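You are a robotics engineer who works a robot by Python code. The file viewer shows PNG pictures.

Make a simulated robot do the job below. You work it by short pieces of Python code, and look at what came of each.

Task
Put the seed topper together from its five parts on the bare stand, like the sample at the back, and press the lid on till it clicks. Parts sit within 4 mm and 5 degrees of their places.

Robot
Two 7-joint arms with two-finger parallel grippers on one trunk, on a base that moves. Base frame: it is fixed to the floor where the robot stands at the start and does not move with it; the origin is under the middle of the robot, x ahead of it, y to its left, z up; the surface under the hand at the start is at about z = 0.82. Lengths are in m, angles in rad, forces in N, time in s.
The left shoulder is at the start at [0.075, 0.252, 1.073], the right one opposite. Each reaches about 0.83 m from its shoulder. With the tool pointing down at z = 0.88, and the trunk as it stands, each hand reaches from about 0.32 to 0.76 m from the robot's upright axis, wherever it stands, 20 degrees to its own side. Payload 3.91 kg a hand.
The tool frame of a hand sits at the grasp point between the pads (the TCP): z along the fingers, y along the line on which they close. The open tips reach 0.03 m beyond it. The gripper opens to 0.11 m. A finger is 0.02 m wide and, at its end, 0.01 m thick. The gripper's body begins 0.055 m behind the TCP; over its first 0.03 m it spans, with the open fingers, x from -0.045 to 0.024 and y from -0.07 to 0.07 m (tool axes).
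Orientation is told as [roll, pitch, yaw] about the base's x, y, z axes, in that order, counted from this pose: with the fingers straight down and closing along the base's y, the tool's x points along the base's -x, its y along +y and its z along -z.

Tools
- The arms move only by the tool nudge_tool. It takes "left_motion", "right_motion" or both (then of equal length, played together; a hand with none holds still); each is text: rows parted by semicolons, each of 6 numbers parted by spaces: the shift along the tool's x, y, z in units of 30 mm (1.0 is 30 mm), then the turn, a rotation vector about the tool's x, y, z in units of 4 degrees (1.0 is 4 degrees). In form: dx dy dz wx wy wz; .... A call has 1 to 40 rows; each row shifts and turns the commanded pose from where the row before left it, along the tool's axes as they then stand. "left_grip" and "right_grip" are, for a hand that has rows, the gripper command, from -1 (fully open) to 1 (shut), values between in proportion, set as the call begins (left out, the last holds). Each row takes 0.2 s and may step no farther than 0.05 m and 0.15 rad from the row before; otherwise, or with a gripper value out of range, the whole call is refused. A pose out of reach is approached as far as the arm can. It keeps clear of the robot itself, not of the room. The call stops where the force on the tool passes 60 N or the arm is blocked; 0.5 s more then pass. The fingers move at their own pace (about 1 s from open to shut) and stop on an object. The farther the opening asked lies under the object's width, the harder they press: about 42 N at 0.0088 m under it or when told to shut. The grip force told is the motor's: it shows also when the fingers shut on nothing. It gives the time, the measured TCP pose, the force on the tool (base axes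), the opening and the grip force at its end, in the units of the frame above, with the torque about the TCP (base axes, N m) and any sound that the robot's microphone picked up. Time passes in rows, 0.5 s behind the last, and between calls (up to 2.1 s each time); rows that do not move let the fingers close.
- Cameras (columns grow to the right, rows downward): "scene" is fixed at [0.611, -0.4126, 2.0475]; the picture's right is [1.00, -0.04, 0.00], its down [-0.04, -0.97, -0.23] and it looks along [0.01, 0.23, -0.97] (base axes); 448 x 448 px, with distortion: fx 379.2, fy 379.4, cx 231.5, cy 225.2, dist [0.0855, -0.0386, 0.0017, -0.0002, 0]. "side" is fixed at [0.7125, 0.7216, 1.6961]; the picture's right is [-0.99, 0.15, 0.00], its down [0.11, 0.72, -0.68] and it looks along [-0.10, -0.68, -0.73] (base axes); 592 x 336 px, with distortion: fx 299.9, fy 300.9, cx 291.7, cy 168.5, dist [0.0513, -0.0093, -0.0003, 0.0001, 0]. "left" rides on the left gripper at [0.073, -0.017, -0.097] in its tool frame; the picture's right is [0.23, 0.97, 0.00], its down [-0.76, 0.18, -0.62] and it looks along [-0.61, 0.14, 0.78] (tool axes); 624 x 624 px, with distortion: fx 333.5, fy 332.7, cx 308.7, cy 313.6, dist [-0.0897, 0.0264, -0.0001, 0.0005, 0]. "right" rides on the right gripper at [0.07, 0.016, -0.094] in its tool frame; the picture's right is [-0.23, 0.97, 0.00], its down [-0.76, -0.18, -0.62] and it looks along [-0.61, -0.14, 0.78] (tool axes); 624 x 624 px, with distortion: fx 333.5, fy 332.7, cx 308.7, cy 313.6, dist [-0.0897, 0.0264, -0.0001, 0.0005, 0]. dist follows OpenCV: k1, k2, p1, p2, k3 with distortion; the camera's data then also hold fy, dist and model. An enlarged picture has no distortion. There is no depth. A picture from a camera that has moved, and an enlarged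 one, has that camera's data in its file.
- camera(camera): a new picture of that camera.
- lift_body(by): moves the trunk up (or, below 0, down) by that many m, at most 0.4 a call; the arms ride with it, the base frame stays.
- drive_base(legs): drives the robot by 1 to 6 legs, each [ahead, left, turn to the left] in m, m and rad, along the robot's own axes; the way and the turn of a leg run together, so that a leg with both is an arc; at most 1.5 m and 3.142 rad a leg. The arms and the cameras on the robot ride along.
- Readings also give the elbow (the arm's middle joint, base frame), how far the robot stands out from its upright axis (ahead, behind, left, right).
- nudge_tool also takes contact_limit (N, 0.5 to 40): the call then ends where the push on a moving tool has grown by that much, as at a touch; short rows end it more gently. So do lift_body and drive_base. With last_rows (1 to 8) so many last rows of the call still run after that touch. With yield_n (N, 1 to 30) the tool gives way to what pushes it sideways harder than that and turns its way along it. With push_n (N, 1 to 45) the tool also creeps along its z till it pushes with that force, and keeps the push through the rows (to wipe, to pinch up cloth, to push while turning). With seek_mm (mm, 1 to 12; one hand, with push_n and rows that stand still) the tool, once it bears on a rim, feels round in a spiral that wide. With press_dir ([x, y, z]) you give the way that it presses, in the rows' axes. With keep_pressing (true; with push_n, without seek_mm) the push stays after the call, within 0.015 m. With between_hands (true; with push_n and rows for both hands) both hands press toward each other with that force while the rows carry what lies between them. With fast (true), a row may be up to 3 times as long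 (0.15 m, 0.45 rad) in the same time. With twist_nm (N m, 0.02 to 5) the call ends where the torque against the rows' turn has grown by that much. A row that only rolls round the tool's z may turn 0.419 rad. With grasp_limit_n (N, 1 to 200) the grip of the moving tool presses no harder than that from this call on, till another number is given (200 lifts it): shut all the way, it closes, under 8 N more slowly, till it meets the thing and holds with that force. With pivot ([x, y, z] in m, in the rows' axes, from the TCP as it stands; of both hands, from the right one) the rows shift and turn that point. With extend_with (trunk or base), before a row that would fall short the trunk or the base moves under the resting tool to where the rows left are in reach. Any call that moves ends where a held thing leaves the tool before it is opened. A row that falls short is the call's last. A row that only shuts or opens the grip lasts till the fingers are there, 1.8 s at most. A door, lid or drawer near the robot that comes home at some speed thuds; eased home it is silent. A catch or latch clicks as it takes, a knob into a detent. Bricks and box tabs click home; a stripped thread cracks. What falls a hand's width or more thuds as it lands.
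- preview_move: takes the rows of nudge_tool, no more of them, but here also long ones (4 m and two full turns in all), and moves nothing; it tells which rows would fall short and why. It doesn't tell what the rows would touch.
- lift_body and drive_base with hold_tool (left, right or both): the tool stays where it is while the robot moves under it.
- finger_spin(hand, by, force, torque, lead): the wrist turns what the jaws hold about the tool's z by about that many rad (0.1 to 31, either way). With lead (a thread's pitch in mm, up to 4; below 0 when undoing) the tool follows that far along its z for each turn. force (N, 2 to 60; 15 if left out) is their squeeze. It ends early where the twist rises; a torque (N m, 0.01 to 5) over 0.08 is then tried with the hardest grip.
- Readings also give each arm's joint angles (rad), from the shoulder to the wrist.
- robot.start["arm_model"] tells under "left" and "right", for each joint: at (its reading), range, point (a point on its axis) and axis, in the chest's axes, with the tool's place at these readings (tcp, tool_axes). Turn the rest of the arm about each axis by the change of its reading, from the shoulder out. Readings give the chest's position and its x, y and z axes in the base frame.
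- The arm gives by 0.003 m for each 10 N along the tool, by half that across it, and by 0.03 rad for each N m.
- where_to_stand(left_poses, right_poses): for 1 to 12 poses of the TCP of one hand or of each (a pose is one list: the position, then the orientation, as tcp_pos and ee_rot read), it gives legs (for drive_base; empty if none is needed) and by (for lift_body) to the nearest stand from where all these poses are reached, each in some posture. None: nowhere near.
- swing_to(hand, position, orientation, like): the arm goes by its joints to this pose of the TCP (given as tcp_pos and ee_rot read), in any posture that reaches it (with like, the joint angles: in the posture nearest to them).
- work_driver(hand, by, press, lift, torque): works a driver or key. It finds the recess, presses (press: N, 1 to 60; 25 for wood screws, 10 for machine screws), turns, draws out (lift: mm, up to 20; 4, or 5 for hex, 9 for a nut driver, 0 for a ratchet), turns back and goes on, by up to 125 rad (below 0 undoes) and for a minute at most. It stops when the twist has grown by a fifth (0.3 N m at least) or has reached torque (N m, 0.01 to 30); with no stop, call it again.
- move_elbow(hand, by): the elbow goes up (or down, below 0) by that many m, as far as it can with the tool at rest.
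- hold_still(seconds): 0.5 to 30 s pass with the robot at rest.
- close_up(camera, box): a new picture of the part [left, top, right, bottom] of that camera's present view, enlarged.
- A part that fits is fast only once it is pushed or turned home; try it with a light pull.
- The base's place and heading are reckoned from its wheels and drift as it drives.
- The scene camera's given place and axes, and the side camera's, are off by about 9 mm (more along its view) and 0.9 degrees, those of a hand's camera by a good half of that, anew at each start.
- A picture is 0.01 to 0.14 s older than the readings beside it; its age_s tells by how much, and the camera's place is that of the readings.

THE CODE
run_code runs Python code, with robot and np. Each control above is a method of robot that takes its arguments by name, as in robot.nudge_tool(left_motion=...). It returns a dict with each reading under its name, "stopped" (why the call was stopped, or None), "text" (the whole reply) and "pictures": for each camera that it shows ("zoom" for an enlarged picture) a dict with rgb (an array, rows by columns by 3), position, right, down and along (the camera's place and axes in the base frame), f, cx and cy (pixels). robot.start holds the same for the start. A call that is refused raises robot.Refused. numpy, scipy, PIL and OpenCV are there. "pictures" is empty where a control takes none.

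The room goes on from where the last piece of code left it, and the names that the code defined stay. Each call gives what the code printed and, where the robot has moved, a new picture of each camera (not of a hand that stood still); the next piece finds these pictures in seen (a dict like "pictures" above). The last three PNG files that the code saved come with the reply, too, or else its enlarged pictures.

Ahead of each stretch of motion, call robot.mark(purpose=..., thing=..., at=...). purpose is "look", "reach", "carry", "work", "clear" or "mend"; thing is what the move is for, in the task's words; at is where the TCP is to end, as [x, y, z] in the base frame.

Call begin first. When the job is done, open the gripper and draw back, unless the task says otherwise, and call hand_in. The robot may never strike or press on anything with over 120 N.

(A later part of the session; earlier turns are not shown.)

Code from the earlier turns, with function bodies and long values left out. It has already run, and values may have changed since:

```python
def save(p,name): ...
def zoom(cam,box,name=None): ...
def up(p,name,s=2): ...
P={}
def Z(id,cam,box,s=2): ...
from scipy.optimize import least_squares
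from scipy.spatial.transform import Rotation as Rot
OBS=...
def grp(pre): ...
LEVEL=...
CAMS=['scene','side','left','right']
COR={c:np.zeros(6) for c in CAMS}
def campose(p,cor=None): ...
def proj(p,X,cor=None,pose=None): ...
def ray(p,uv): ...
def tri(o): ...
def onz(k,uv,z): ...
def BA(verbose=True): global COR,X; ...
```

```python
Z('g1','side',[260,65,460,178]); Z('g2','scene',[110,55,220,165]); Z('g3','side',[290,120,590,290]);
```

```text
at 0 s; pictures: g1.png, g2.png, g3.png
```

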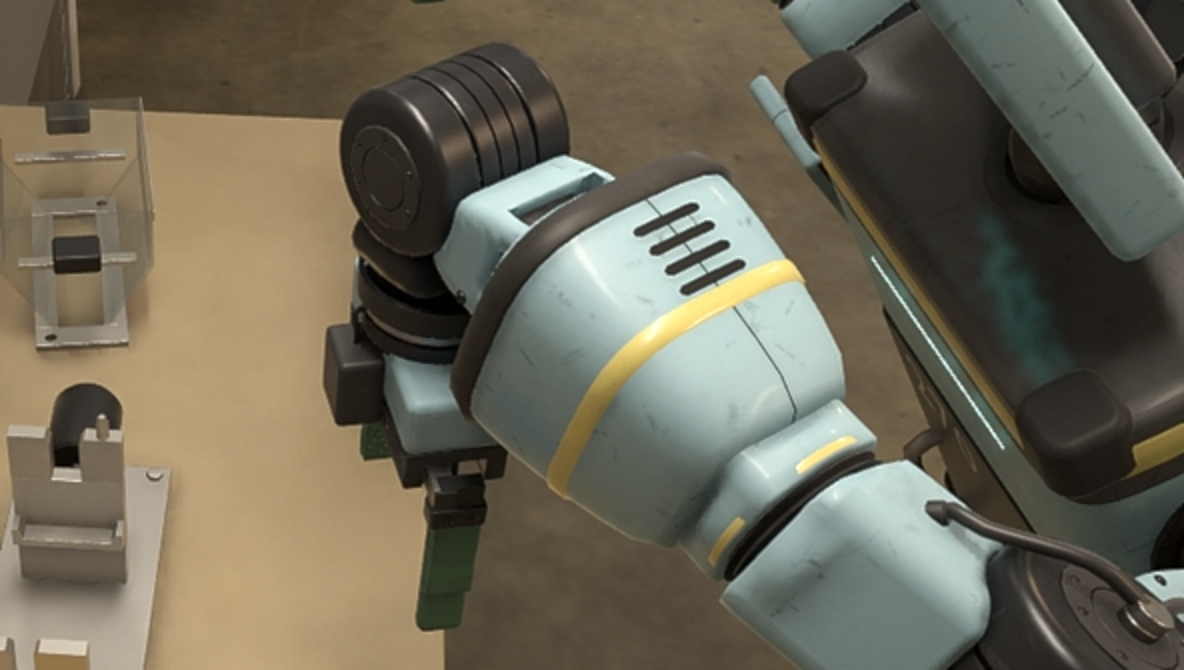

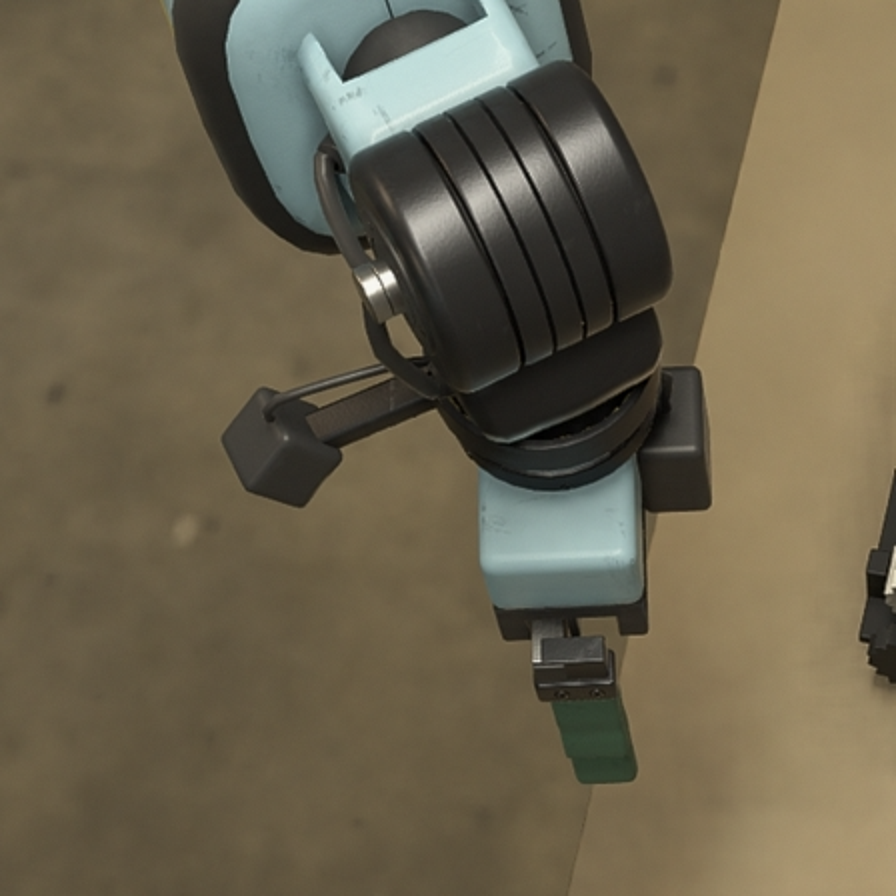

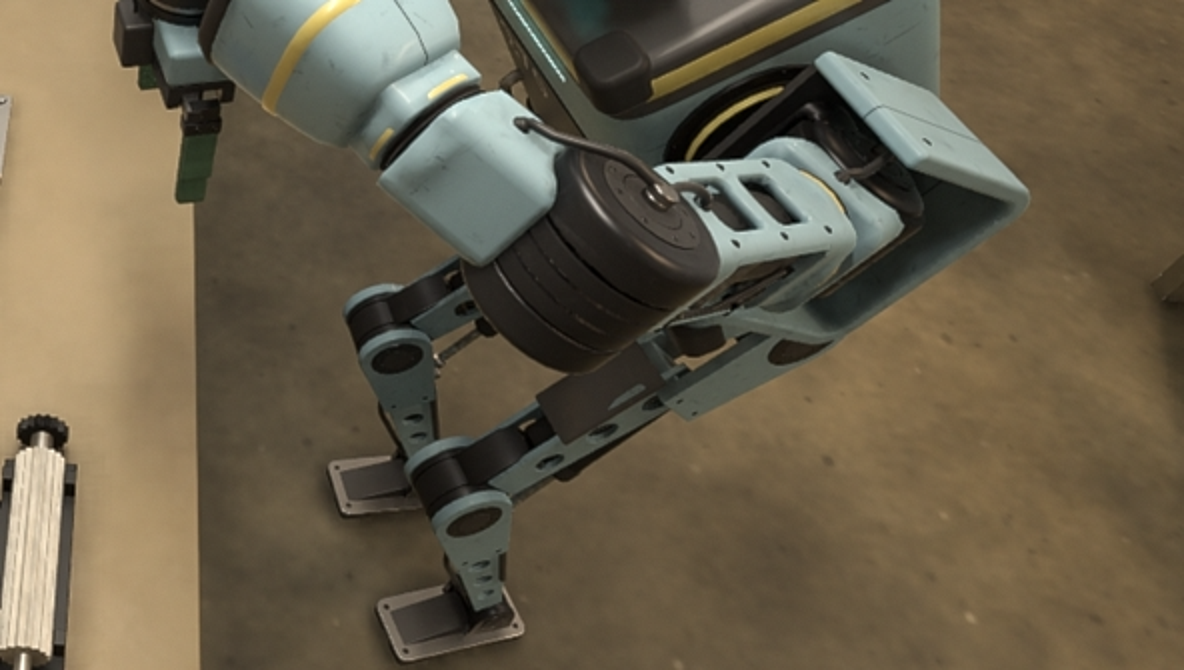

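```python
R0=np.diag([-1.,1,-1])
def Rtool(rpy): return Rot.from_euler('xyz',rpy).as_matrix()@R0
def rpy_of(R): return Rot.from_matrix(R@R0.T).as_euler('xyz')
st=robot.start
for h,ks in (('left',['g1','g2','l2']),('right',['r1','r3','r4'])):
    T=np.array(st[h+'_tcp_pos']);R=Rtool(st[h+'_ee_rot'])
    for k in ks:
        print(h,k,[(x,y,proj(P[k],T+R@np.array([x,y,0.03])).round().tolist()) for x in(-.01,.01) for y in(-.055,.055)])
Z('sf','scene',[0,0,448,448]);
cen=np.mean([X[n] for n in grp('u_')],0)
bv=(X['c_nL']+X['c_fL']-X['c_nR']-X['c_fR']);bv[2]=0;bv/=np.linalg.norm(bv);av=np.array([bv[1],-bv[0],0])
print(cen,np.degrees(np.arctan2(av[1],av[0])))
def S(p): d=np.asarray(p)-cen; return np.array([d@av,d@bv,p[2]])
for n in X: print(n,S(X[n]))
def T3(**o): 
    x=tri(o); return S(x),[ (proj(P[k],x)-uv).round(1).tolist() for k,uv in o.items()]
print('ledgeL top n inner',T3(s1=(341,289),r2=(428,486)))
print('ledgeL top f inner',T3(s1=(549,323),r2=(275,769),l2=(293,861)))
print('ledgeL top f wall',T3(s1=(556,280),r2=(353,769),l2=(408,901)))
print('ledgeL lip n top outer',T3(s1=(319,275),r2=(477,471),l2=(437,462)))
print('ledgeR top n inner',T3(d1=(697,417),l1=(742,720)))
print('ledgeR lip n top outer',T3(d1=(718,401),l1=(719,699)))
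print('slotL floor f inner',T3(s1=(489,204),r2=(569,817),d2=(508,220)))
print('slotL floor n inner',T3(s1=(440,194),r2=(609,752)))
print('slotR floor f outer',T3(s2=(523,297),r1=(931,870),l1=(385,989)))
print('slotR floor f inner',T3(d1=(578,287),r1=(1005,870),l1=(469,1018)))
print('slotR floor n inner',T3(d1=(636,290),l1=(469,919)))
print('base bottom nL',T3(d2=(719,539),l2=(1004,174),r2=(568,181)))
print('table edge',[S(onz(k,uv,0.817)) for k,uv in(('g2',(778,0)),('g2',(567,895)),('d6',(930,0)),('d6',(938,660)))])
```

```text
left g1 [(-0.01, -0.055, [368.0, 454.0]), (-0.01, 0.055, [417.0, 610.0]), (0.01, -0.055, [406.0, 450.0]), (0.01, 0.055, [459.0, 605.0])]
left g2 [(-0.01, -0.055, [629.0, 753.0]), (-0.01, 0.055, [623.0, 462.0]), (0.01, -0.055, [570.0, 755.0]), (0.01, 0.055, [566.0, 465.0])]
left l2 [(-0.01, -0.055, [32.0, 122.0]), (-0.01, 0.055, [2758.0, 660.0]), (0.01, -0.055, [23.0, -394.0]), (0.01, 0.055, [2982.0, 247.0])]
right r1 [(-0.01, -0.055, [-1451.0, 998.0]), (-0.01, 0.055, [876.0, 570.0]), (0.01, -0.055, [-1631.0, 661.0]), (0.01, 0.055, [885.0, 152.0])]
right r3 [(-0.01, -0.055, [160.0, 635.0]), (-0.01, 0.055, [2356.0, 231.0]), (0.01, -0.055, [-10.0, 317.0]), (0.01, 0.055, [2364.0, -163.0])]
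right r4 [(-0.01, -0.055, [814.0, 693.0]), (-0.01, 0.055, [3353.0, 226.0]), (0.01, -0.055, [618.0, 325.0]), (0.01, 0.055, [3362.0, -230.0])]
[ 0.6852 -0.0355  0.9509] -13.282782360754926
b_nL [-0.0437  0.1046  0.8285]
b_fL [0.0439 0.1048 0.8284]
b_nR [-0.0437 -0.1885  0.8283]
b_fR [ 0.0433 -0.1888  0.8284]
c_nL [-0.054   0.1137  0.8245]
c_fL [0.0541 0.1139 0.8245]
c_nR [-0.054  -0.1981  0.8245]
c_fR [ 0.0541 -0.1977  0.8244]
pinL [0.0239 0.0874 0.9671]
pinR [-0.0239 -0.0875  0.9671]
u_nL [-0.0359  0.0934  0.951 ]
u_fL [0.0359 0.0934 0.951 ]
u_fR [ 0.0357 -0.0933  0.9509]
u_nR [-0.0357 -0.0936  0.9509]
g_nR [-0.0702  0.1713  0.8223]
g_nL [-0.0562  0.3188  0.8222]
g_fL [0.0501 0.3088 0.8222]
g_fR [0.0357 0.1613 0.8223]
g_k [-0.01    0.2401  0.8473]
l_nR [0.076  0.1883 0.8277]
l_nL [0.0779 0.3083 0.8277]
l_fL [0.2379 0.3063 0.8277]
l_fR [0.2362 0.1859 0.8279]
l_k [0.1569 0.247  0.8523]
h_hL [ 0.0519 -0.3405  0.8225]
h_hR [ 0.0336 -0.521   0.8225]
h_nL [-0.0083 -0.3409  0.8223]
h_fL [ 0.0617 -0.3293  0.8224]
h_nR [ 0.0237 -0.5323  0.8223]
h_fR [ 0.0936 -0.5207  0.8226]
hr_nL [-0.0279 -0.3632  0.9256]
hr_fL [ 0.0875 -0.344   0.9258]
hr_nR [-0.0021 -0.5177  0.9259]
hr_fR [ 0.1133 -0.4982  0.9258]
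hl_nL [-0.0121 -0.373   0.8823]
hl_nR [ 0.0096 -0.5029  0.8824]
t_nL [ 0.1427 -0.4375  0.8331]
t_fL [ 0.1992 -0.4384  0.8326]
t_nR [ 0.143  -0.5984  0.8329]
t_fR [ 0.1987 -0.5985  0.8327]
Sb_nR [ 0.2341 -0.487   0.8283]
Sc_nR [ 0.2237 -0.4962  0.8245]
Sb_nL [ 0.2344 -0.1938  0.8284]
Sc_nL [ 0.2237 -0.185   0.8244]
Sl_nL [ 0.2175 -0.2184  1.0634]
Sl_fL [ 0.3383 -0.2187  1.0636]
Sl_nR [ 0.2176 -0.3787  1.0637]
Sl_fR [ 0.3383 -0.3787  1.0638]
Sl_k [ 0.2779 -0.2989  1.088 ]
ledgeL top n inner (array([-0.029 ,  0.0671,  0.8778]), [[0.2, 0.4], [1.0, -0.3]])
ledgeL top f inner (array([0.0289, 0.0683, 0.8765]), [[0.1, 1.4], [2.2, 0.9], [1.2, -1.1]])
ledgeL top f wall (array([0.0286, 0.0813, 0.8768]), [[0.1, 0.0], [0.3, 0.9], [0.2, -1.6]])
ledgeL lip n top outer (array([-0.0355,  0.0677,  0.8845]), [[-0.2, -0.7], [-1.4, 0.3], [-0.1, -0.1]])
ledgeR top n inner (array([-0.0285, -0.0675,  0.8769]), [[-0.5, -0.9], [2.2, -1.1]])
ledgeR lip n top outer (array([-0.0356, -0.0678,  0.8841]), [[-0.1, -0.3], [0.6, -0.3]])
slotL floor f inner (array([0.0069, 0.0822, 0.92  ]), [[-0.7, -0.5], [-0.9, -0.1], [-0.7, -0.1]])
slotL floor n inner (array([-0.0061,  0.0821,  0.9204]), [[0.3, 0.6], [1.4, -0.3]])
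slotR floor f outer (array([ 0.0093, -0.0928,  0.9173]), [[0.1, -0.3], [-0.2, 0.5], [-0.1, -0.8]])
slotR floor f inner (array([ 0.0094, -0.082 ,  0.9171]), [[0.0, -0.1], [0.0, 1.1], [0.6, -1.0]])
slotR floor n inner (array([-0.0091, -0.0818,  0.9176]), [[-0.2, -0.5], [1.2, -0.5]])
base bottom nL (array([-0.054 ,  0.114 ,  0.8165]), [[0.4, 0.1], [0.4, -1.1], [-0.5, 1.6]])
table edge [array([-0.2486,  0.5493,  0.817 ]), array([-0.2474,  0.1004,  0.817 ]), array([-0.2478,  0.1683,  0.817 ]), array([-0.2472,  0.4274,  0.817 ])]
at 0 s; pictures: sf.png
```

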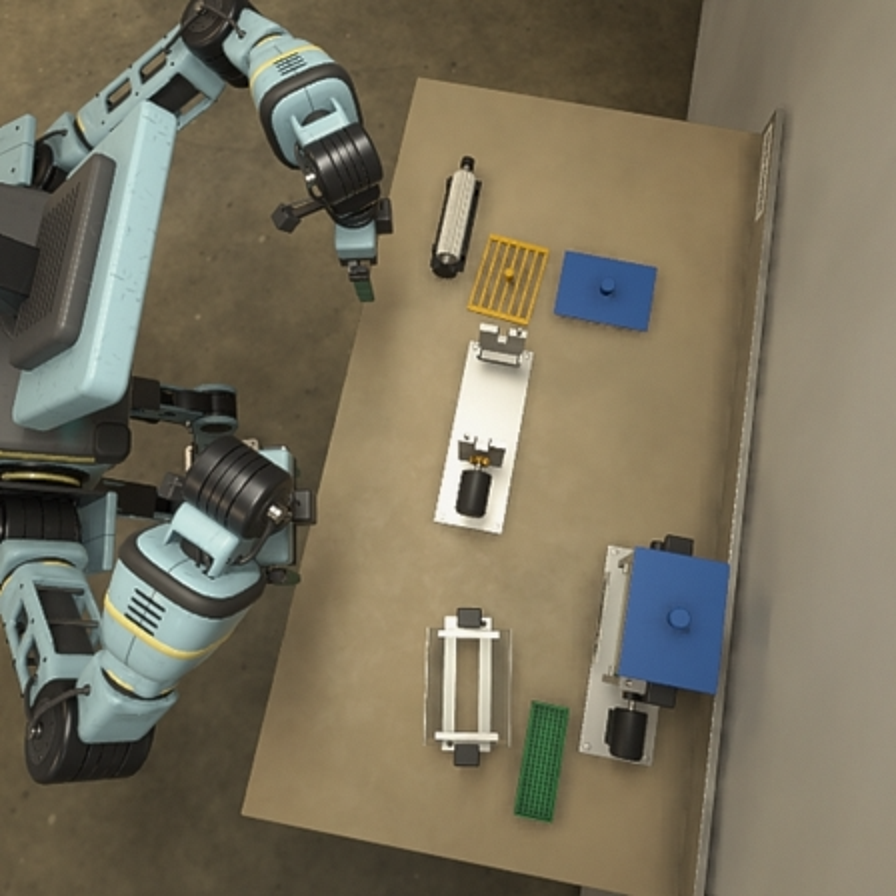

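```python
Z('l4','left',[115,175,225,285]); Z('l5','left',[385,235,495,345]); Z('d8','side',[285,25,384,81]);
```

```text
at 0 s; pictures: l4.png, l5.png, d8.png
```

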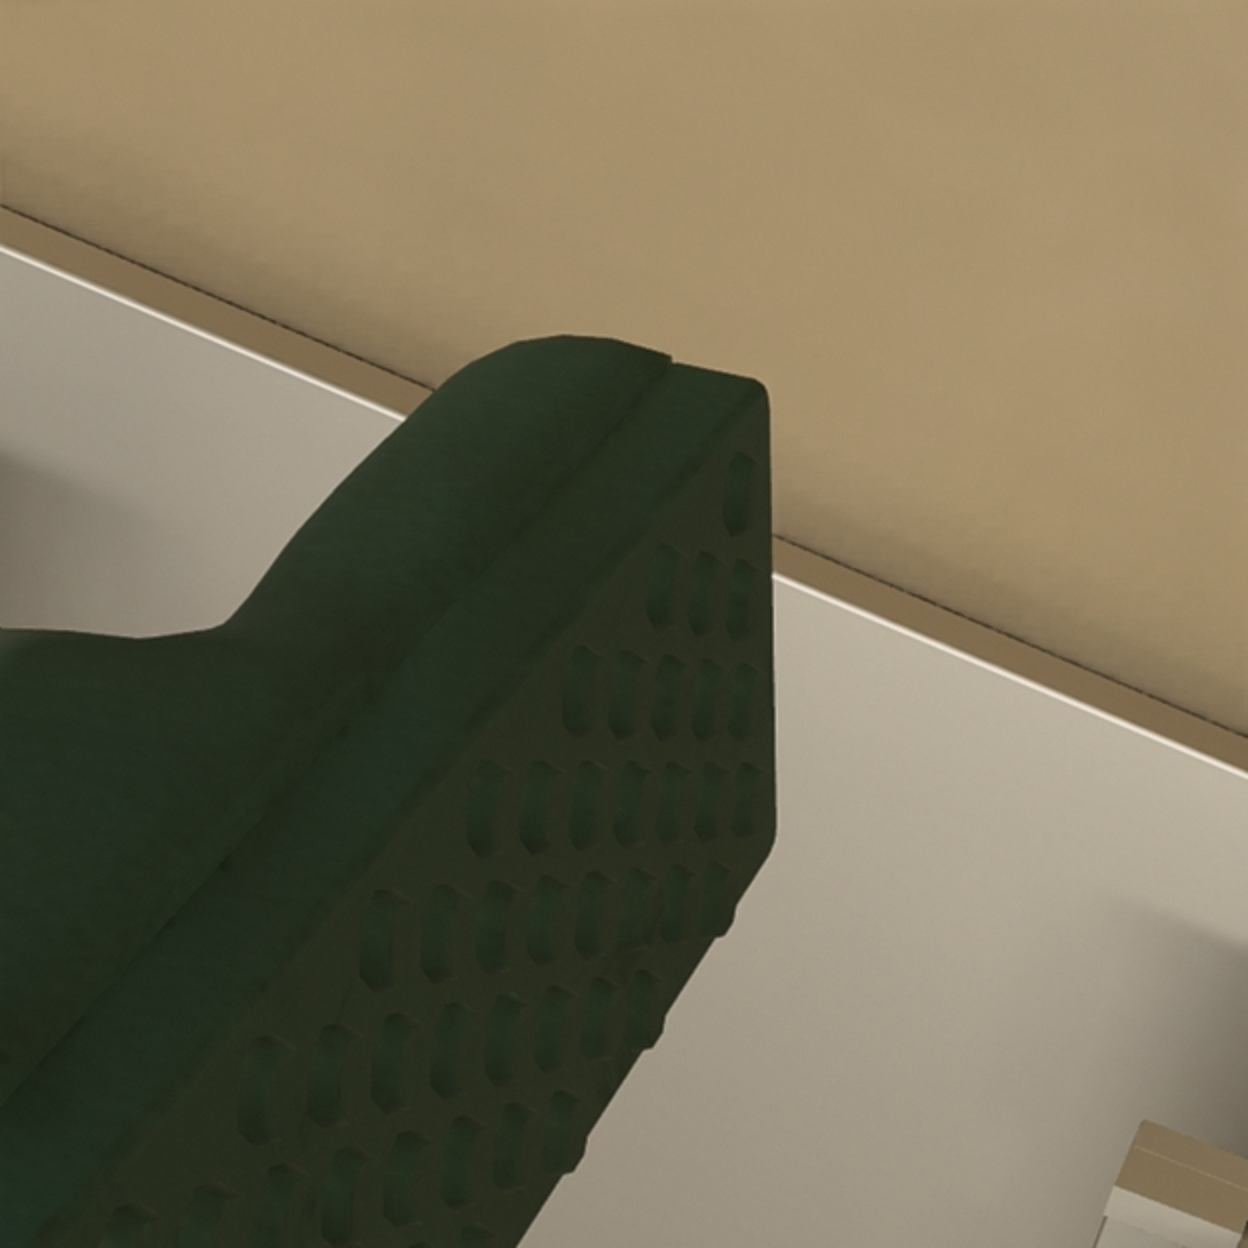

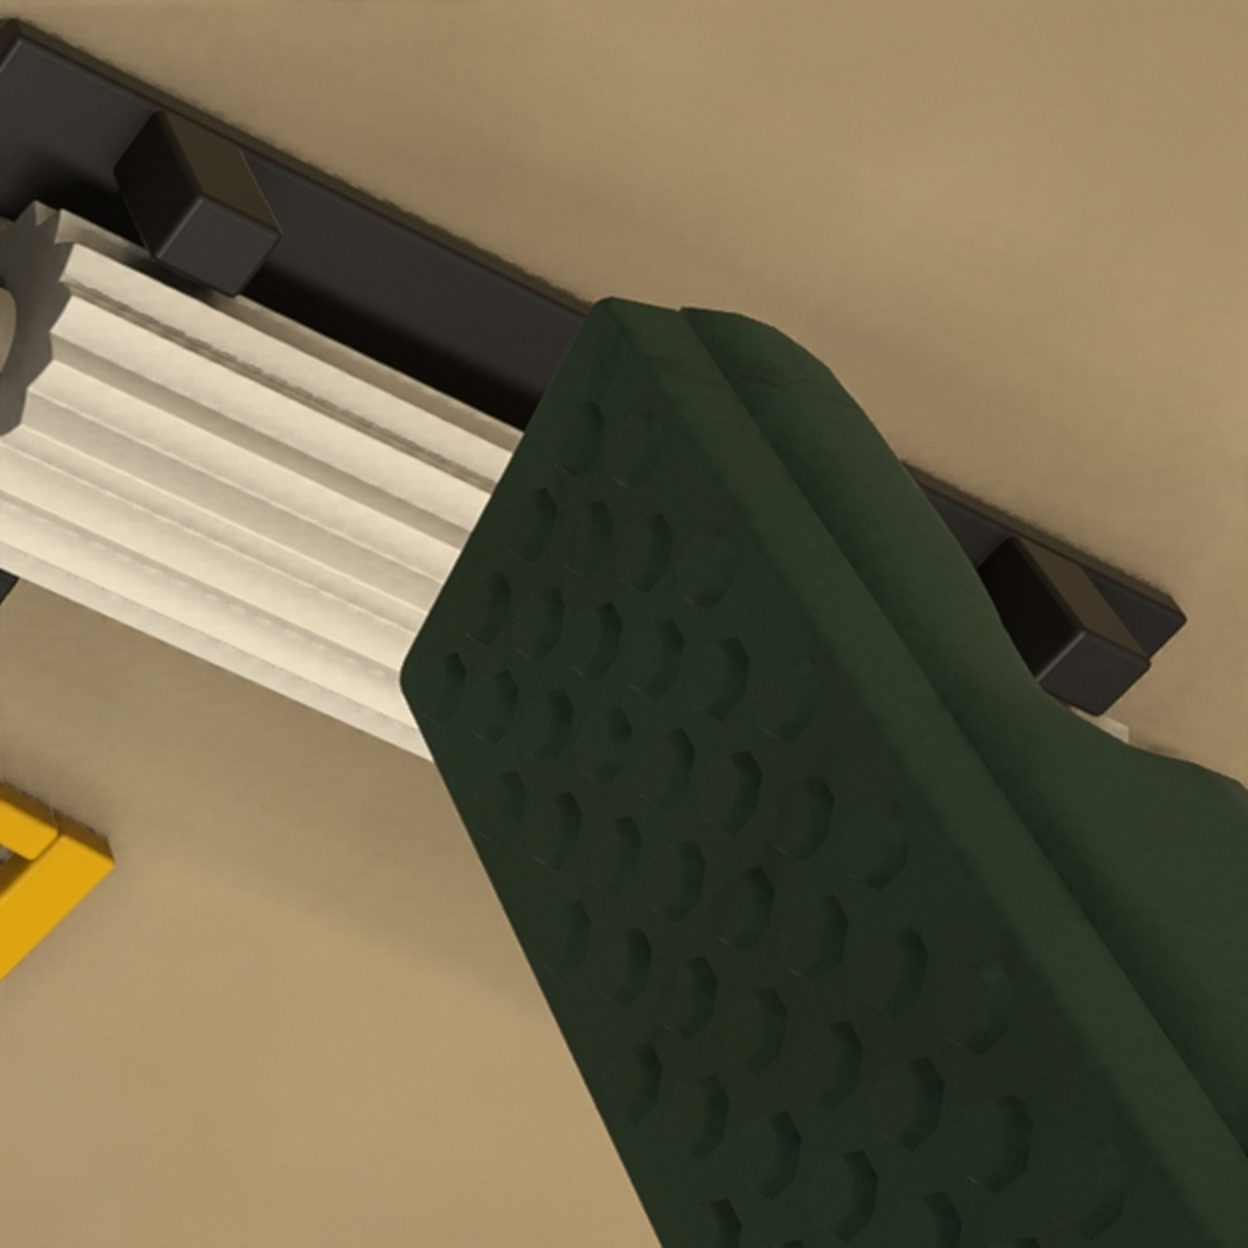

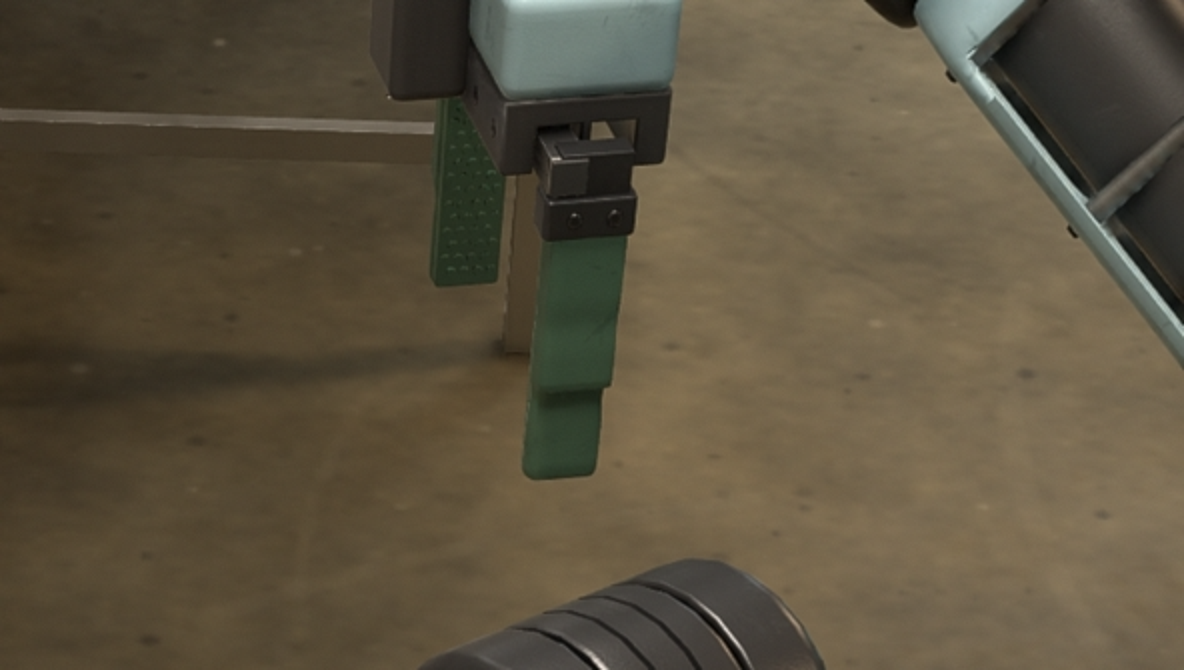

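```python
Z('d9','side',[285,125,384,181]); Z('s8','scene',[145,95,220,170]); Z('s9','scene',[110,225,185,300]);
```

```text
at 0 s; pictures: d9.png, s8.png, s9.png
```

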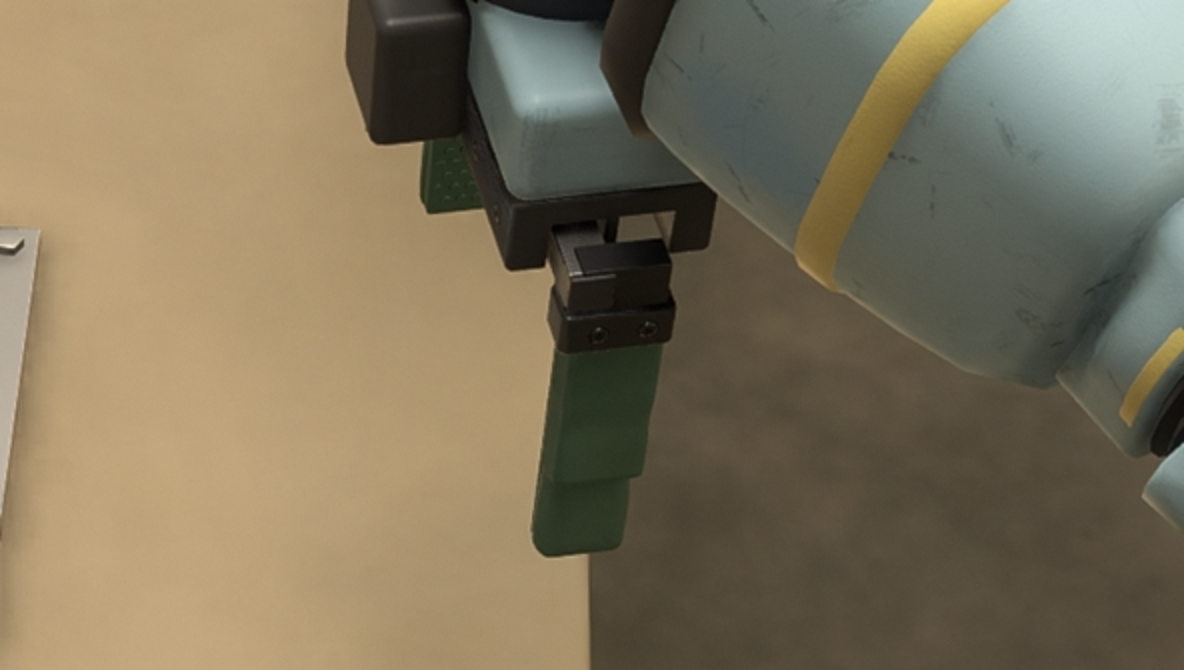

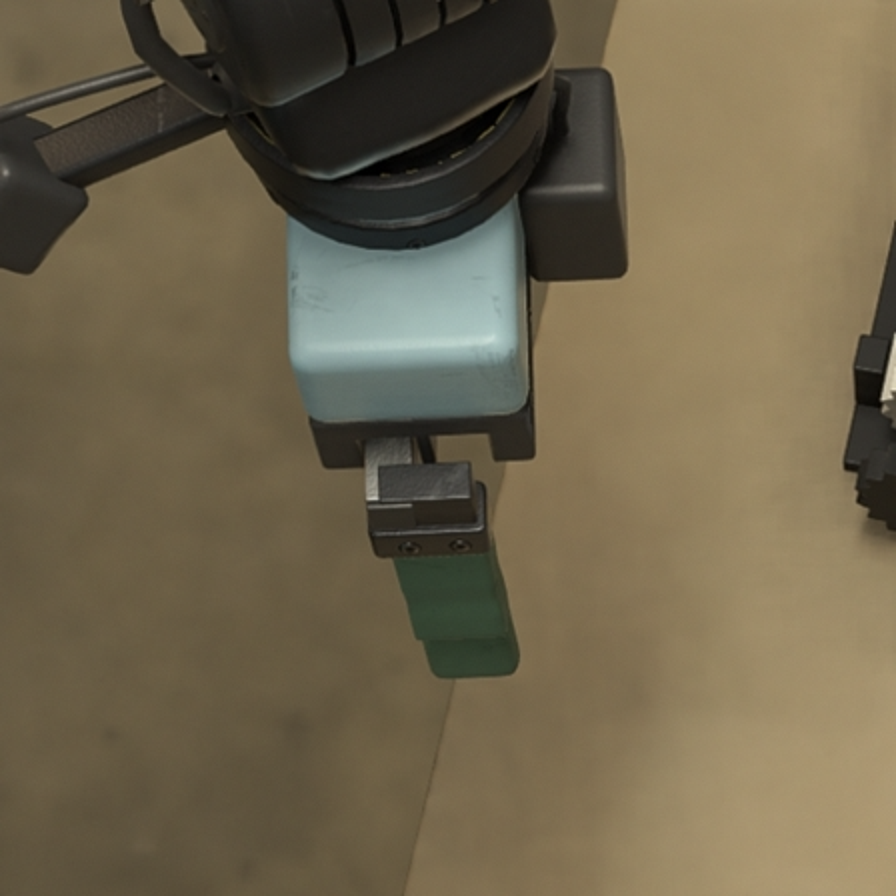

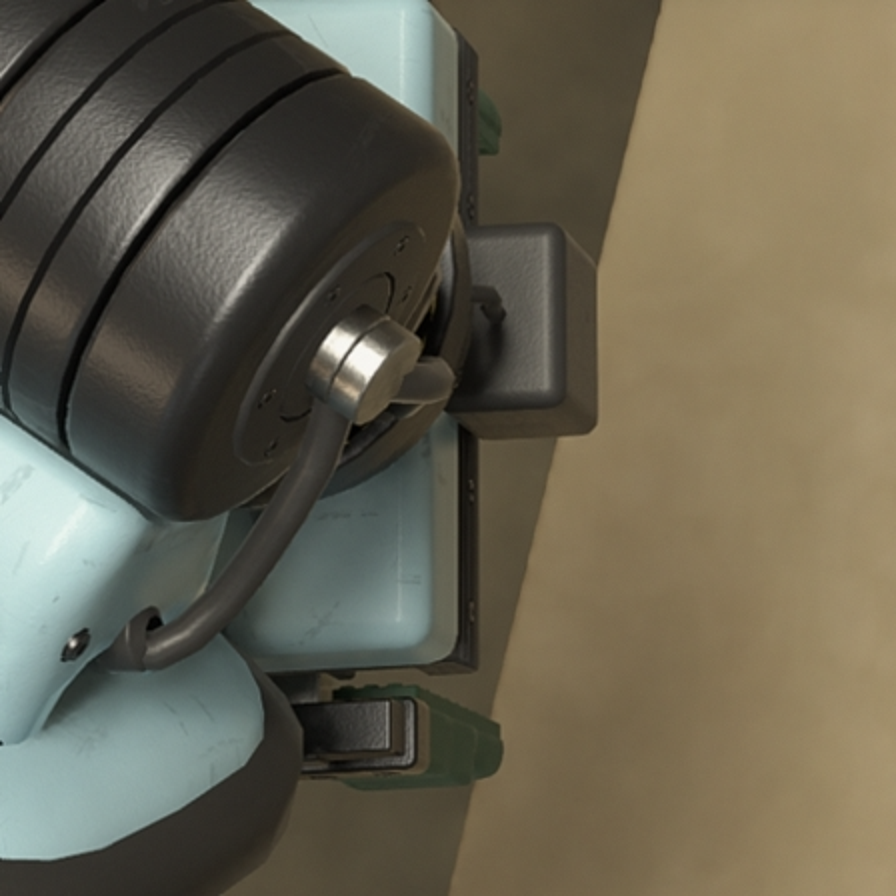

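```python
from scipy.sparse import lil_matrix
STATE={0:robot.start}; EP={0:0}; cur=0; epoch=0
for p in P.values(): p['t']=0
def Z(id,cam,box,s=2):
    p=zoom(cam,box); p['cam']=cam; p['s']=s; p['t']=cur; P[id]=p; up(p,id+'.png',s); return p
TOBS=[('l4','left','tip',1,-1,(769,380)),('l4','left','tip',-1,-1,(776,848)),('l5','left','tip',1,1,(603,296)),('l5','left','tip',-1,1,(397,680)),
('r3','right','tip',1,-1,(103,372)),('r3','right','tip',-1,-1,(253,660)),('r4','right','tip',1,-1,(749,389)),('r4','right','tip',-1,-1,(921,722)),('r1','right','tip',1,1,(882,223)),('r1','right','tip',-1,1,(877,592)),
('d8','right','tip',-1,-1,(436,287)),('d8','right','tip',1,-1,(498,282)),('d9','left','tip',-1,-1,(428,214)),
('s8','left','scr',1,-1,(410,547)),('s8','left','scr',-1,-1,(460,545)),('d9','left','scr',-1,1,(598,335)),('d9','left','scr',1,1,(647,329)),('d8','right','scr',-1,1,(574,220)),('d8','right','scr',1,1,(614,217))]
TP0=np.array([0.0095,0.0005,0.03,0.005,0.014,-0.045]); TPS=np.array([0.002,0.0005,0.0005,0.003,0.004,0.01]); TP=TP0.copy()
EPO={0:np.zeros(4)}; PERR={}
def rv(v): return Rot.from_rotvec(v).as_matrix()
def Rz(a): return np.array([[np.cos(a),-np.sin(a),0],[np.sin(a),np.cos(a),0],[0,0,1.]])
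PIV=np.array([0.685,-0.035,0])
def epT(e): # world = R@reading + t
    R=Rz(e[2]); return R, PIV-R@PIV+np.array([e[0],e[1],e[3]])
def toolpose(t,h,epo=None,perr=None):
    epo=EPO if epo is None else epo; perr=PERR if perr is None else perr
    s=STATE[t]; Re,te=epT(epo[EP[t]]); d=perr.get((t,h),np.zeros(6))
    return Re@np.array(s[h+'_tcp_pos'])+te+d[:3], rv(d[3:])@Re@Rtool(s[h+'_ee_rot'])
def campose(p,cor=None,epo=None,perr=None):
    cor=COR if cor is None else cor; epo=EPO if epo is None else epo; perr=PERR if perr is None else perr
    if 'R0' not in p:
        R=np.array([p['right'],p['down'],p['along']]).T
        U,_,Vt=np.linalg.svd(R); p['R0']=U@Vt
    R=p['R0']; c=cor[p['cam']]
    C,R=np.array(p['position'])+R@c[:3], R@rv(c[3:])
    if p['cam'] in('left','right'):
        Re,te=epT(epo[EP[p['t']]]); C=Re@C+te; R=Re@R
        d=perr.get((p['t'],p['cam']))
        if d is not None:
            T=Re@np.array(STATE[p['t']][p['cam']+'_tcp_pos'])+te; D=rv(d[3:]); C=T+d[:3]+D@(C-T); R=D@R
    return C,R
def BA(verbose=False):
    global COR,X,TP,EPO,PERR,cen,av,bv,YAW
    names=list(OBS); eps=[e for e in EPO if e!=0]
    used=set(k for n in names for k in OBS[n])|set(o[0] for o in TOBS)
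    pk=sorted(set((P[k]['t'],P[k]['cam']) for k in used if P[k]['cam'] in('left','right'))|set((P[o[0]]['t'],o[1]) for o in TOBS))
    x0=np.concatenate([COR[c] for c in CAMS]+[TP]+[EPO[e] for e in eps]+[PERR.get(k,np.zeros(6)) for k in pk]+[X[n] if n in X else tri(OBS[n]) for n in names])
    n0=len(x0)-3*len(names); idx={n:i for i,n in enumerate(names)}
    byk={k:([idx[n] for n in names if k in OBS[n]],np.array([OBS[n][k] for n in names if k in OBS[n]],float)) for k in used}
    def unp(x):
        cor={c:x[6*i:6*i+6] for i,c in enumerate(CAMS)}; tp=x[24:30]; o=30
        epo={0:np.zeros(4)}
        for e in eps: epo[e]=x[o:o+4]; o+=4
        perr={}
        for k in pk: perr[k]=x[o:o+6]; o+=6
        return cor,tp,epo,perr,x[o:].reshape(-1,3)
    def res(x,lab=None):
        cor,tp,epo,perr,Xs=unp(x)
        poses={k:campose(P[k],cor,epo,perr) for k in used}; r=[]
        for k,(ii,uv) in byk.items():
            if not ii: continue
            e=proj(P[k],Xs[ii],pose=poses[k])-uv; r.append((e/(1.2 if P[k]['cam'] in('scene','side') else 1.6)).ravel())
            if lab is not None: lab+= [(names[i],k,ee) for i,ee in zip(ii,e)]
        for k,h,ty,sx,sy,uv in TOBS:
            t=P[k]['t']; T,R=toolpose(t,h,epo,perr); w=STATE[t][h+'_width']/2
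            q=tp[:3] if ty=='tip' else tp[3:]
            e=proj(P[k],T+R@np.array([sx*q[0],sy*(w+q[1]),q[2]]),pose=poses[k])-uv
            r.append(e/(2 if P[k]['cam'] in('scene','side') else 8))
            if lab is not None: lab.append((h+ty+str((sx,sy)),k,e))
        for c in CAMS:
            sp,sr=(np.array([.005,.005,.009]),0.01) if c in('scene','side') else (np.array([.003,.003,.005]),0.006)
            r+=[cor[c][:3]/sp,cor[c][3:]/sr]
        r.append((tp-TP0)/TPS)
        for e in eps: r.append(epo[e]/np.array([.02,.02,.03,.0003]))
        for k in pk: r.append(perr[k]/np.array([.0004]*3+[.0015]*3))
        for g in LEVEL:
            z=Xs[[idx[n] for n in g],2]; r.append((z-z.mean())/0.0003)
        return np.concatenate(r)
    s=least_squares(res,x0,loss='soft_l1',f_scale=2,x_scale=0.001,max_nfev=25)
    COR,TP,EPO,PERR,Xs=unp(s.x); X=dict(zip(names,Xs))
    lab=[];res(s.x,lab)
    print('rms',np.sqrt(np.mean([e@e for _,_,e in lab])))
    for n,k,e in lab:
        if np.linalg.norm(e)>4: print('  out',n,k,e.round(1))
    cov=np.linalg.inv(s.jac.T@s.jac); sd=np.sqrt(np.diag(cov))
    for i,c in enumerate(CAMS): print(c,COR[c],sd[6*i:6*i+6])
    print('TP',TP,'EPO',EPO); print('PERR',{k:(v*1000).round(1).tolist() for k,v in PERR.items()})
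    cen=np.mean([X[n] for n in grp('u_')+['pinL','pinR']],0);cen[2]=np.mean([X[n][2] for n in grp('u_')])
    bv=(X['c_nL']+X['c_fL']-X['c_nR']-X['c_fR']+X['b_nL']+X['b_fL']-X['b_nR']-X['b_fR']);bv[2]=0;bv/=np.linalg.norm(bv);av=np.array([bv[1],-bv[0],0]); YAW=np.arctan2(av[1],av[0])
    print('stand',cen,np.degrees(YAW),'sd',sd[n0+3*idx['pinL']:][:3],'len',np.linalg.norm(X['c_nL']-X['c_nR']))
    if verbose:
        for n in names: print(n,X[n],S(X[n]))
BA()
```

```text
rms 1.4520170665006398
  out lefttip(1, -1) l4 [1.4 5.7]
  out lefttip(1, 1) l5 [-5.2 -1.8]
  out lefttip(-1, 1) l5 [-2.1 -3.6]
  out righttip(-1, 1) r1 [3.4 6.5]
scene [-0.0007  0.0007 -0.012   0.0184  0.0084  0.0138] [0.0015 0.0014 0.0018 0.0012 0.0014 0.0014]
side [ 0.0004 -0.0043 -0.0048 -0.0063 -0.0011  0.0062] [0.0014 0.001  0.0019 0.0008 0.0013 0.0012]
left [-0.0019  0.0039  0.0014  0.0032 -0.0035  0.0077] [0.0004 0.0005 0.0006 0.0022 0.0021 0.0016]
right [-0.0015 -0.0045 -0.0192 -0.0072 -0.0157  0.0008] [0.0004 0.0005 0.0006 0.0019 0.0019 0.0015]
TP [ 0.0097  0.0007  0.0301  0.0055  0.0153 -0.0479] EPO {0: array([0., 0., 0., 0.])}
PERR {(0, 'left'): [-0.3, 0.0, 0.3, 0.4, 0.5, -0.8], (0, 'right'): [0.3, -0.0, -0.3, -0.3, -0.3, -0.3]}
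stand [ 0.6828 -0.0386  0.9549] -13.885953609806512 sd [0.0007 0.0006 0.0009] len 0.3134588973274499
at 0 s; pictures: none, as the robot has not moved
```

```python
def W(a,b,z): return np.array([cen[0],cen[1],0])+a*av+b*bv+np.array([0,0,z])
print('gear face',T3(s6=(367,779),l3=(858,142)))
print('flute R',T3(s6=(386,695),l3=(1040,228)))
print('table',T3(d2=(719,539),l2=(1004,174),r2=(568,181)))
for z in(0.843,0.846,0.849):
    print(z,S(onz('d6',(560,543),z)),S(onz('d6',(551,636),z)),S(onz('s6',(499,159),z)),S(onz('d6',(601,72),z)))
print('cradle post nR top',T3(l5=(202,196),s6=(293,641),d6=(672,146)))
print('cradle post nL top',T3(l5=(1149,661),s6=(382,224),d6=(649,516)))
print('cradle plate nR',T3(l5=(22,37),s6=(283,738),d6=(674,131)))
print('handle L top centre',T3(s4=(456,98),r3=(808,566),d4=(627,378)))
print('handle R top centre',T3(s4=(443,790),d4=(610,104)))
for n in X:
    if n[0] in 'htglpuS': print(n,S(X[n]))
```

```text
gear face (array([-0.1196,  0.2203,  0.8445]), [[-0.6, 1.8], [2.9, 2.7]])
flute R (array([-0.1194,  0.2497,  0.8434]), [[0.5, -2.2], [-3.6, -2.8]])
table (array([-0.0543,  0.1144,  0.8196]), [[0.3, 0.0], [0.8, -1.5], [-0.5, 1.7]])
0.843 [-0.1196  0.4097  0.843 ] [-0.1193  0.4405  0.843 ] [-0.1198  0.4313  0.843 ] [-0.1197  0.227   0.843 ]
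0.846 [-0.1197  0.4109  0.846 ] [-0.1194  0.4416  0.846 ] [-0.1195  0.4293  0.846 ] [-0.1199  0.2288  0.846 ]
0.849 [-0.1198  0.412   0.849 ] [-0.1195  0.4426  0.849 ] [-0.1191  0.4273  0.849 ] [-0.12    0.2306  0.849 ]
cradle post nR top (array([-0.1491,  0.2592,  0.8471]), [[-3.1, 1.3], [-0.0, -0.5], [0.7, 0.3]])
cradle post nL top (array([-0.1495,  0.3998,  0.8472]), [[-0.4, 2.2], [0.9, 0.7], [1.5, 0.3]])
cradle plate nR (array([-0.1492,  0.2399,  0.8246]), [[-6.3, -1.9], [-0.3, -2.3], [0.0, 0.4]])
handle L top centre (array([ 0.0274, -0.341 ,  0.914 ]), [[-0.2, 0.6], [1.0, 0.9], [0.3, 0.2]])
handle R top centre (array([ 0.0583, -0.5259,  0.9133]), [[-0.1, -0.0], [-0.1, 0.0]])
pinL [0.024  0.0879 0.971 ]
pinR [-0.024  -0.0878  0.971 ]
u_nL [-0.0362  0.0937  0.9549]
u_fL [0.036  0.0939 0.9549]
u_fR [ 0.0359 -0.0937  0.9548]
u_nR [-0.0358 -0.0939  0.9548]
g_nR [-0.0706  0.172   0.8254]
g_nL [-0.0566  0.3203  0.8252]
g_fL [0.0503 0.3102 0.8251]
g_fR [0.0359 0.162  0.8253]
g_k [-0.0101  0.2411  0.8504]
l_nR [0.0764 0.1892 0.8307]
l_nL [0.0782 0.3098 0.8307]
l_fL [0.2391 0.3079 0.8307]
l_fR [0.2375 0.1868 0.8309]
l_k [0.1577 0.2482 0.8554]
h_hL [ 0.0524 -0.3425  0.8259]
h_hR [ 0.0341 -0.5241  0.8259]
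h_nL [-0.0082 -0.3429  0.8257]
h_fL [ 0.0622 -0.3312  0.8258]
h_nR [ 0.0241 -0.5354  0.8257]
h_fR [ 0.0944 -0.5238  0.826 ]
hr_nL [-0.0278 -0.3651  0.9295]
hr_fL [ 0.0882 -0.3458  0.9297]
hr_nR [-0.0019 -0.5206  0.9299]
hr_fR [ 0.1142 -0.501   0.9298]
hl_nL [-0.012  -0.3751  0.886 ]
hl_nR [ 0.0099 -0.5058  0.8861]
t_nL [ 0.1438 -0.44    0.8367]
t_fL [ 0.2005 -0.4409  0.8361]
t_nR [ 0.1442 -0.602   0.8364]
t_fR [ 0.2002 -0.602   0.8363]
Sb_nR [ 0.2358 -0.49    0.8317]
Sc_nR [ 0.2253 -0.4992  0.8279]
Sb_nL [ 0.2358 -0.1949  0.8317]
Sc_nL [ 0.225  -0.1861  0.8277]
Sl_nL [ 0.2187 -0.2193  1.0683]
Sl_fL [ 0.3402 -0.2195  1.0684]
Sl_nR [ 0.219  -0.3805  1.0685]
Sl_fR [ 0.3403 -0.3804  1.0686]
Sl_k [ 0.2794 -0.3001  1.093 ]
at 0 s; pictures: none, as the robot has not moved
```

```python
def pose(a,b,z,yaw): return list(W(a,b,z))+[0,0,float(YAW+np.radians(yaw))]
RP=[pose(0.172,-0.537,0.853,90),pose(0,-0.016,0.913,90),pose(0,-0.016,1.03,90),pose(0.058,-0.526,0.915,99),pose(0,-0.094,1.08,90)]
LP=[pose(-0.12,0.33,0.86,90),pose(0,0,0.946,90),pose(0.027,-0.341,0.915,99),pose(0,0.094,1.08,90),pose(-0.01,0.241,0.86,85),pose(0,0,1.13,90),pose(0.158,0.248,0.865,0),pose(0,0,1.10,90)]
print(robot.where_to_stand(left_poses=LP,right_poses=RP))
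print('robot now',S([0,0,0]))
AM=robot.start['arm_model']
def fk(h,q,full=False):
    m=AM[h]; R=np.eye(3); t=np.zeros(3); pts=[]
    for i in range(7):
        a=np.array(m['axis'][i]); p=np.array(m['point'][i]); pts.append(R@p+t)
        Ri=rv(a/np.linalg.norm(a)*(q[i]-m['at'][i])); t=R@(p-Ri@p)+t; R=R@Ri
    T=R@np.array(m['tcp'])+t; RR=R@np.array(m['tool_axes']).T
    return (T,RR,pts) if full else (T,RR)
CH=np.array(st['chest position']); CA=np.array(st['chest axes']).T
def ik(h,pw,stand,q0=None,dz=0):
    x,y,th=stand; Rb=Rz(th); C=Rb@CH+np.array([x,y,dz]); A=Rb@CA
    T=A.T@(np.array(pw[:3])-C); R=A.T@Rtool(pw[3:]); m=AM[h]; rg=np.array(m['range']); q0=np.clip(np.array(m['at']) if q0 is None else q0,rg[:,0]+1e-3,rg[:,1]-1e-3)
    def f(q):
        a,b=fk(h,q); return np.concatenate([(a-T)*100,Rot.from_matrix(b@R.T).as_rotvec()*30,(q-q0)*0.03])
    s=least_squares(f,q0,bounds=(rg[:,0],rg[:,1])); return s.x,np.linalg.norm(s.fun[:6])/100
for a,b,th in[(-0.55,-0.14,0),(-0.50,-0.14,0),(-0.47,-0.15,0)]:
    w=W(a,b,0); stand=(w[0],w[1],YAW+np.radians(th)); print(a,b,th,stand)
    for h,L in(('right',RP),('left',LP)):
        for p in L:
            q,e=ik(h,p,stand); print('  ',h,S(p[:3]),q.round(2),round(e,4))
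print('knee',T3(g3=(346,315),sf=(236,405)), tri(dict(g3=(346,315),sf=(236,405))))
# gripper body size
T,R=toolpose(0,'left')
for k,uv in(('s8',(325,467)),('s8',(535,458)),('d9',(507,268)),('d9',(708,248))):
    print([ (R.T@(onz(k,uv,T[2]+z)-T)).round(4) for z in(0.055,0.06)])
```

```text
{'stopped': None, 'text': 'legs: [[0.3, -0.225, 0.0]]\nby: 0.1', 'legs': [[0.3, -0.225, 0.0]], 'by': 0.1, 'pictures': {}}
robot now [-0.6721 -0.1264  0.    ]
-0.55 -0.14 0 (np.float64(0.11529068315087646), np.float64(-0.04250416681934249), np.float64(-0.2423556102703156))
   right [ 0.172 -0.537  0.853] [ 2.07  0.31 -1.47  0.19  1.48 -1.5  -1.69] 0.0176
   right [ 0.    -0.016  0.913] [ 2.29 -0.27 -1.78  0.86  1.86 -1.49 -0.47] 0.0
   right [ 0.    -0.016  1.03 ] [ 2.47 -0.33 -1.7   0.67  1.97 -1.68 -0.57] 0.0
   right [ 0.058 -0.526  0.915] [ 2.36  0.84 -1.87  1.27  1.76 -1.5  -1.32] 0.0
   right [ 0.    -0.094  1.08 ] [ 2.55 -0.06 -1.63  0.96  1.97 -1.74 -0.52] 0.0
   left [-0.12  0.33  0.86] [ 2.3   1.46 -1.83  1.92 -1.58  1.49 -1.11] 0.0
   left [0.    0.    0.946] [ 2.42  0.51 -1.8   1.59 -1.31  1.49 -0.54] 0.0
   left [ 0.027 -0.341  0.915] [ 2.19 -0.4  -1.57  0.65 -1.52  1.52 -0.36] 0.0442
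   left [-0.     0.094  1.08 ] [ 2.64  0.66 -1.77  1.47 -1.18  1.74 -0.76] 0.0
   left [-0.01   0.241  0.86 ] [ 2.26  1.04 -1.82  1.63 -1.51  1.43 -1.08] 0.0
   left [0.   0.   1.13] [ 2.72  0.4  -1.76  1.29 -1.06  1.77 -0.68] 0.0
   left [0.158 0.248 0.865] [ 2.1   0.5  -1.59  0.62 -1.57  1.51 -3.  ] 0.0186
   left [0.  0.  1.1] [ 2.68  0.43 -1.77  1.37 -1.09  1.71 -0.65] 0.0
-0.5 -0.14 0 (np.float64(0.16382945043560146), np.float64(-0.05450366974568552), np.float64(-0.2423556102703156))
   right [ 0.172 -0.537  0.853] [ 2.19  0.6  -1.87  0.78  1.8  -1.42 -1.41] 0.0
   right [ 0.    -0.016  0.913] [ 2.32 -0.18 -1.75  1.16  1.84 -1.46 -0.27] 0.0
   right [ 0.    -0.016  1.03 ] [ 2.5  -0.21 -1.64  1.03  1.96 -1.64 -0.34] 0.0
   right [ 0.058 -0.526  0.915] [ 2.41  0.98 -1.89  1.54  1.73 -1.5  -1.2 ] 0.0
   right [ 0.    -0.094  1.08 ] [ 2.56  0.03 -1.57  1.24  1.98 -1.72 -0.33] 0.0
   left [-0.12  0.33  0.86] [ 2.3   1.6  -1.82  2.08 -1.61  1.52 -1.09] 0.0
   left [0.    0.    0.946] [ 2.45  0.59 -1.8   1.81 -1.31  1.47 -0.4 ] 0.0
   left [ 0.027 -0.341  0.915] [ 2.19 -0.4  -1.57  0.77 -1.51  1.56 -0.24] 0.022
   left [-0.     0.094  1.08 ] [ 2.7   0.76 -1.77  1.69 -1.13  1.72 -0.64] 0.0
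   left [-0.01   0.241  0.86 ] [ 2.27  1.17 -1.82  1.84 -1.55  1.44 -0.99] 0.0
   left [0.   0.   1.13] [ 2.8   0.49 -1.78  1.53 -0.99  1.72 -0.56] 0.0
   left [0.158 0.248 0.865] [ 2.18  0.67 -1.76  0.93 -1.44  1.47 -2.89] 0.0
   left [0.  0.  1.1] [ 2.75  0.52 -1.79  1.59 -1.03  1.66 -0.53] 0.0
-0.47 -0.15 0 (np.float64(0.19055281022116788), np.float64(-0.07141112495843631), np.float64(-0.2423556102703156))
   right [ 0.172 -0.537  0.853] [ 2.23  0.72 -1.89  1.05  1.76 -1.4  -1.26] 0.0
   right [ 0.    -0.016  0.913] [ 2.33 -0.18 -1.74  1.25  1.83 -1.44 -0.17] 0.0
   right [ 0.    -0.016  1.03 ] [ 2.51 -0.2  -1.61  1.13  1.96 -1.63 -0.23] 0.0
   right [ 0.058 -0.526  0.915] [ 2.44  1.05 -1.9   1.69  1.72 -1.5  -1.12] 0.0
   right [ 0.    -0.094  1.08 ] [ 2.57  0.03 -1.54  1.34  2.   -1.71 -0.23] 0.0
   left [-0.12  0.33  0.86] [ 2.31  1.71 -1.81  2.15 -1.62  1.54 -1.13] 0.0
   left [0.    0.    0.946] [ 2.47  0.65 -1.8   1.94 -1.32  1.46 -0.33] 0.0
   left [ 0.027 -0.341  0.915] [ 2.2  -0.4  -1.57  0.84 -1.5   1.59 -0.17] 0.0032
   left [-0.     0.094  1.08 ] [ 2.73  0.84 -1.76  1.81 -1.11  1.73 -0.59] 0.0
   left [-0.01   0.241  0.86 ] [ 2.28  1.26 -1.82  1.95 -1.56  1.46 -0.98] 0.0
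   left [0.   0.   1.13] [ 2.84  0.56 -1.79  1.66 -0.95  1.7  -0.5 ] 0.0
   left [0.158 0.248 0.865] [ 2.2   0.79 -1.77  1.13 -1.46  1.46 -2.81] 0.0
   left [0.  0.  1.1] [ 2.8   0.58 -1.8   1.72 -1.    1.65 -0.47] 0.0
knee (array([-0.4397, -0.0373,  0.699 ]), [[19.5, -3.7], [11.3, 2.1]]) [0.247  0.0307 0.699 ]
[array([ 0.0225, -0.054 , -0.0549]), array([ 0.0218, -0.0567, -0.0599])]
[array([-0.0229, -0.0543, -0.0549]), array([-0.0233, -0.057 , -0.0599])]
[array([-0.0225,  0.0539, -0.0551]), array([-0.0241,  0.059 , -0.0601])]
[array([ 0.0227,  0.0548, -0.0551]), array([ 0.0206,  0.0599, -0.0601])]
at 0 s; pictures: scene, side
```

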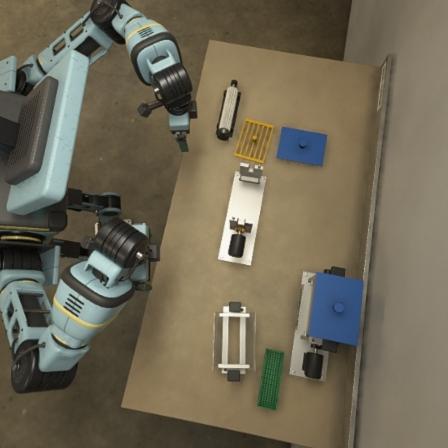

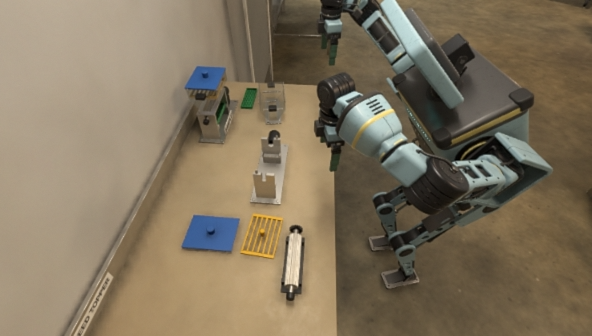

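```python
Z('t1','right',[0,0,312,200],1); Z('t2','right',[312,0,624,200],1); Z('t3','side',[0,0,592,336]);
```

```text
at 0 s; pictures: t1.png, t2.png, t3.png
```

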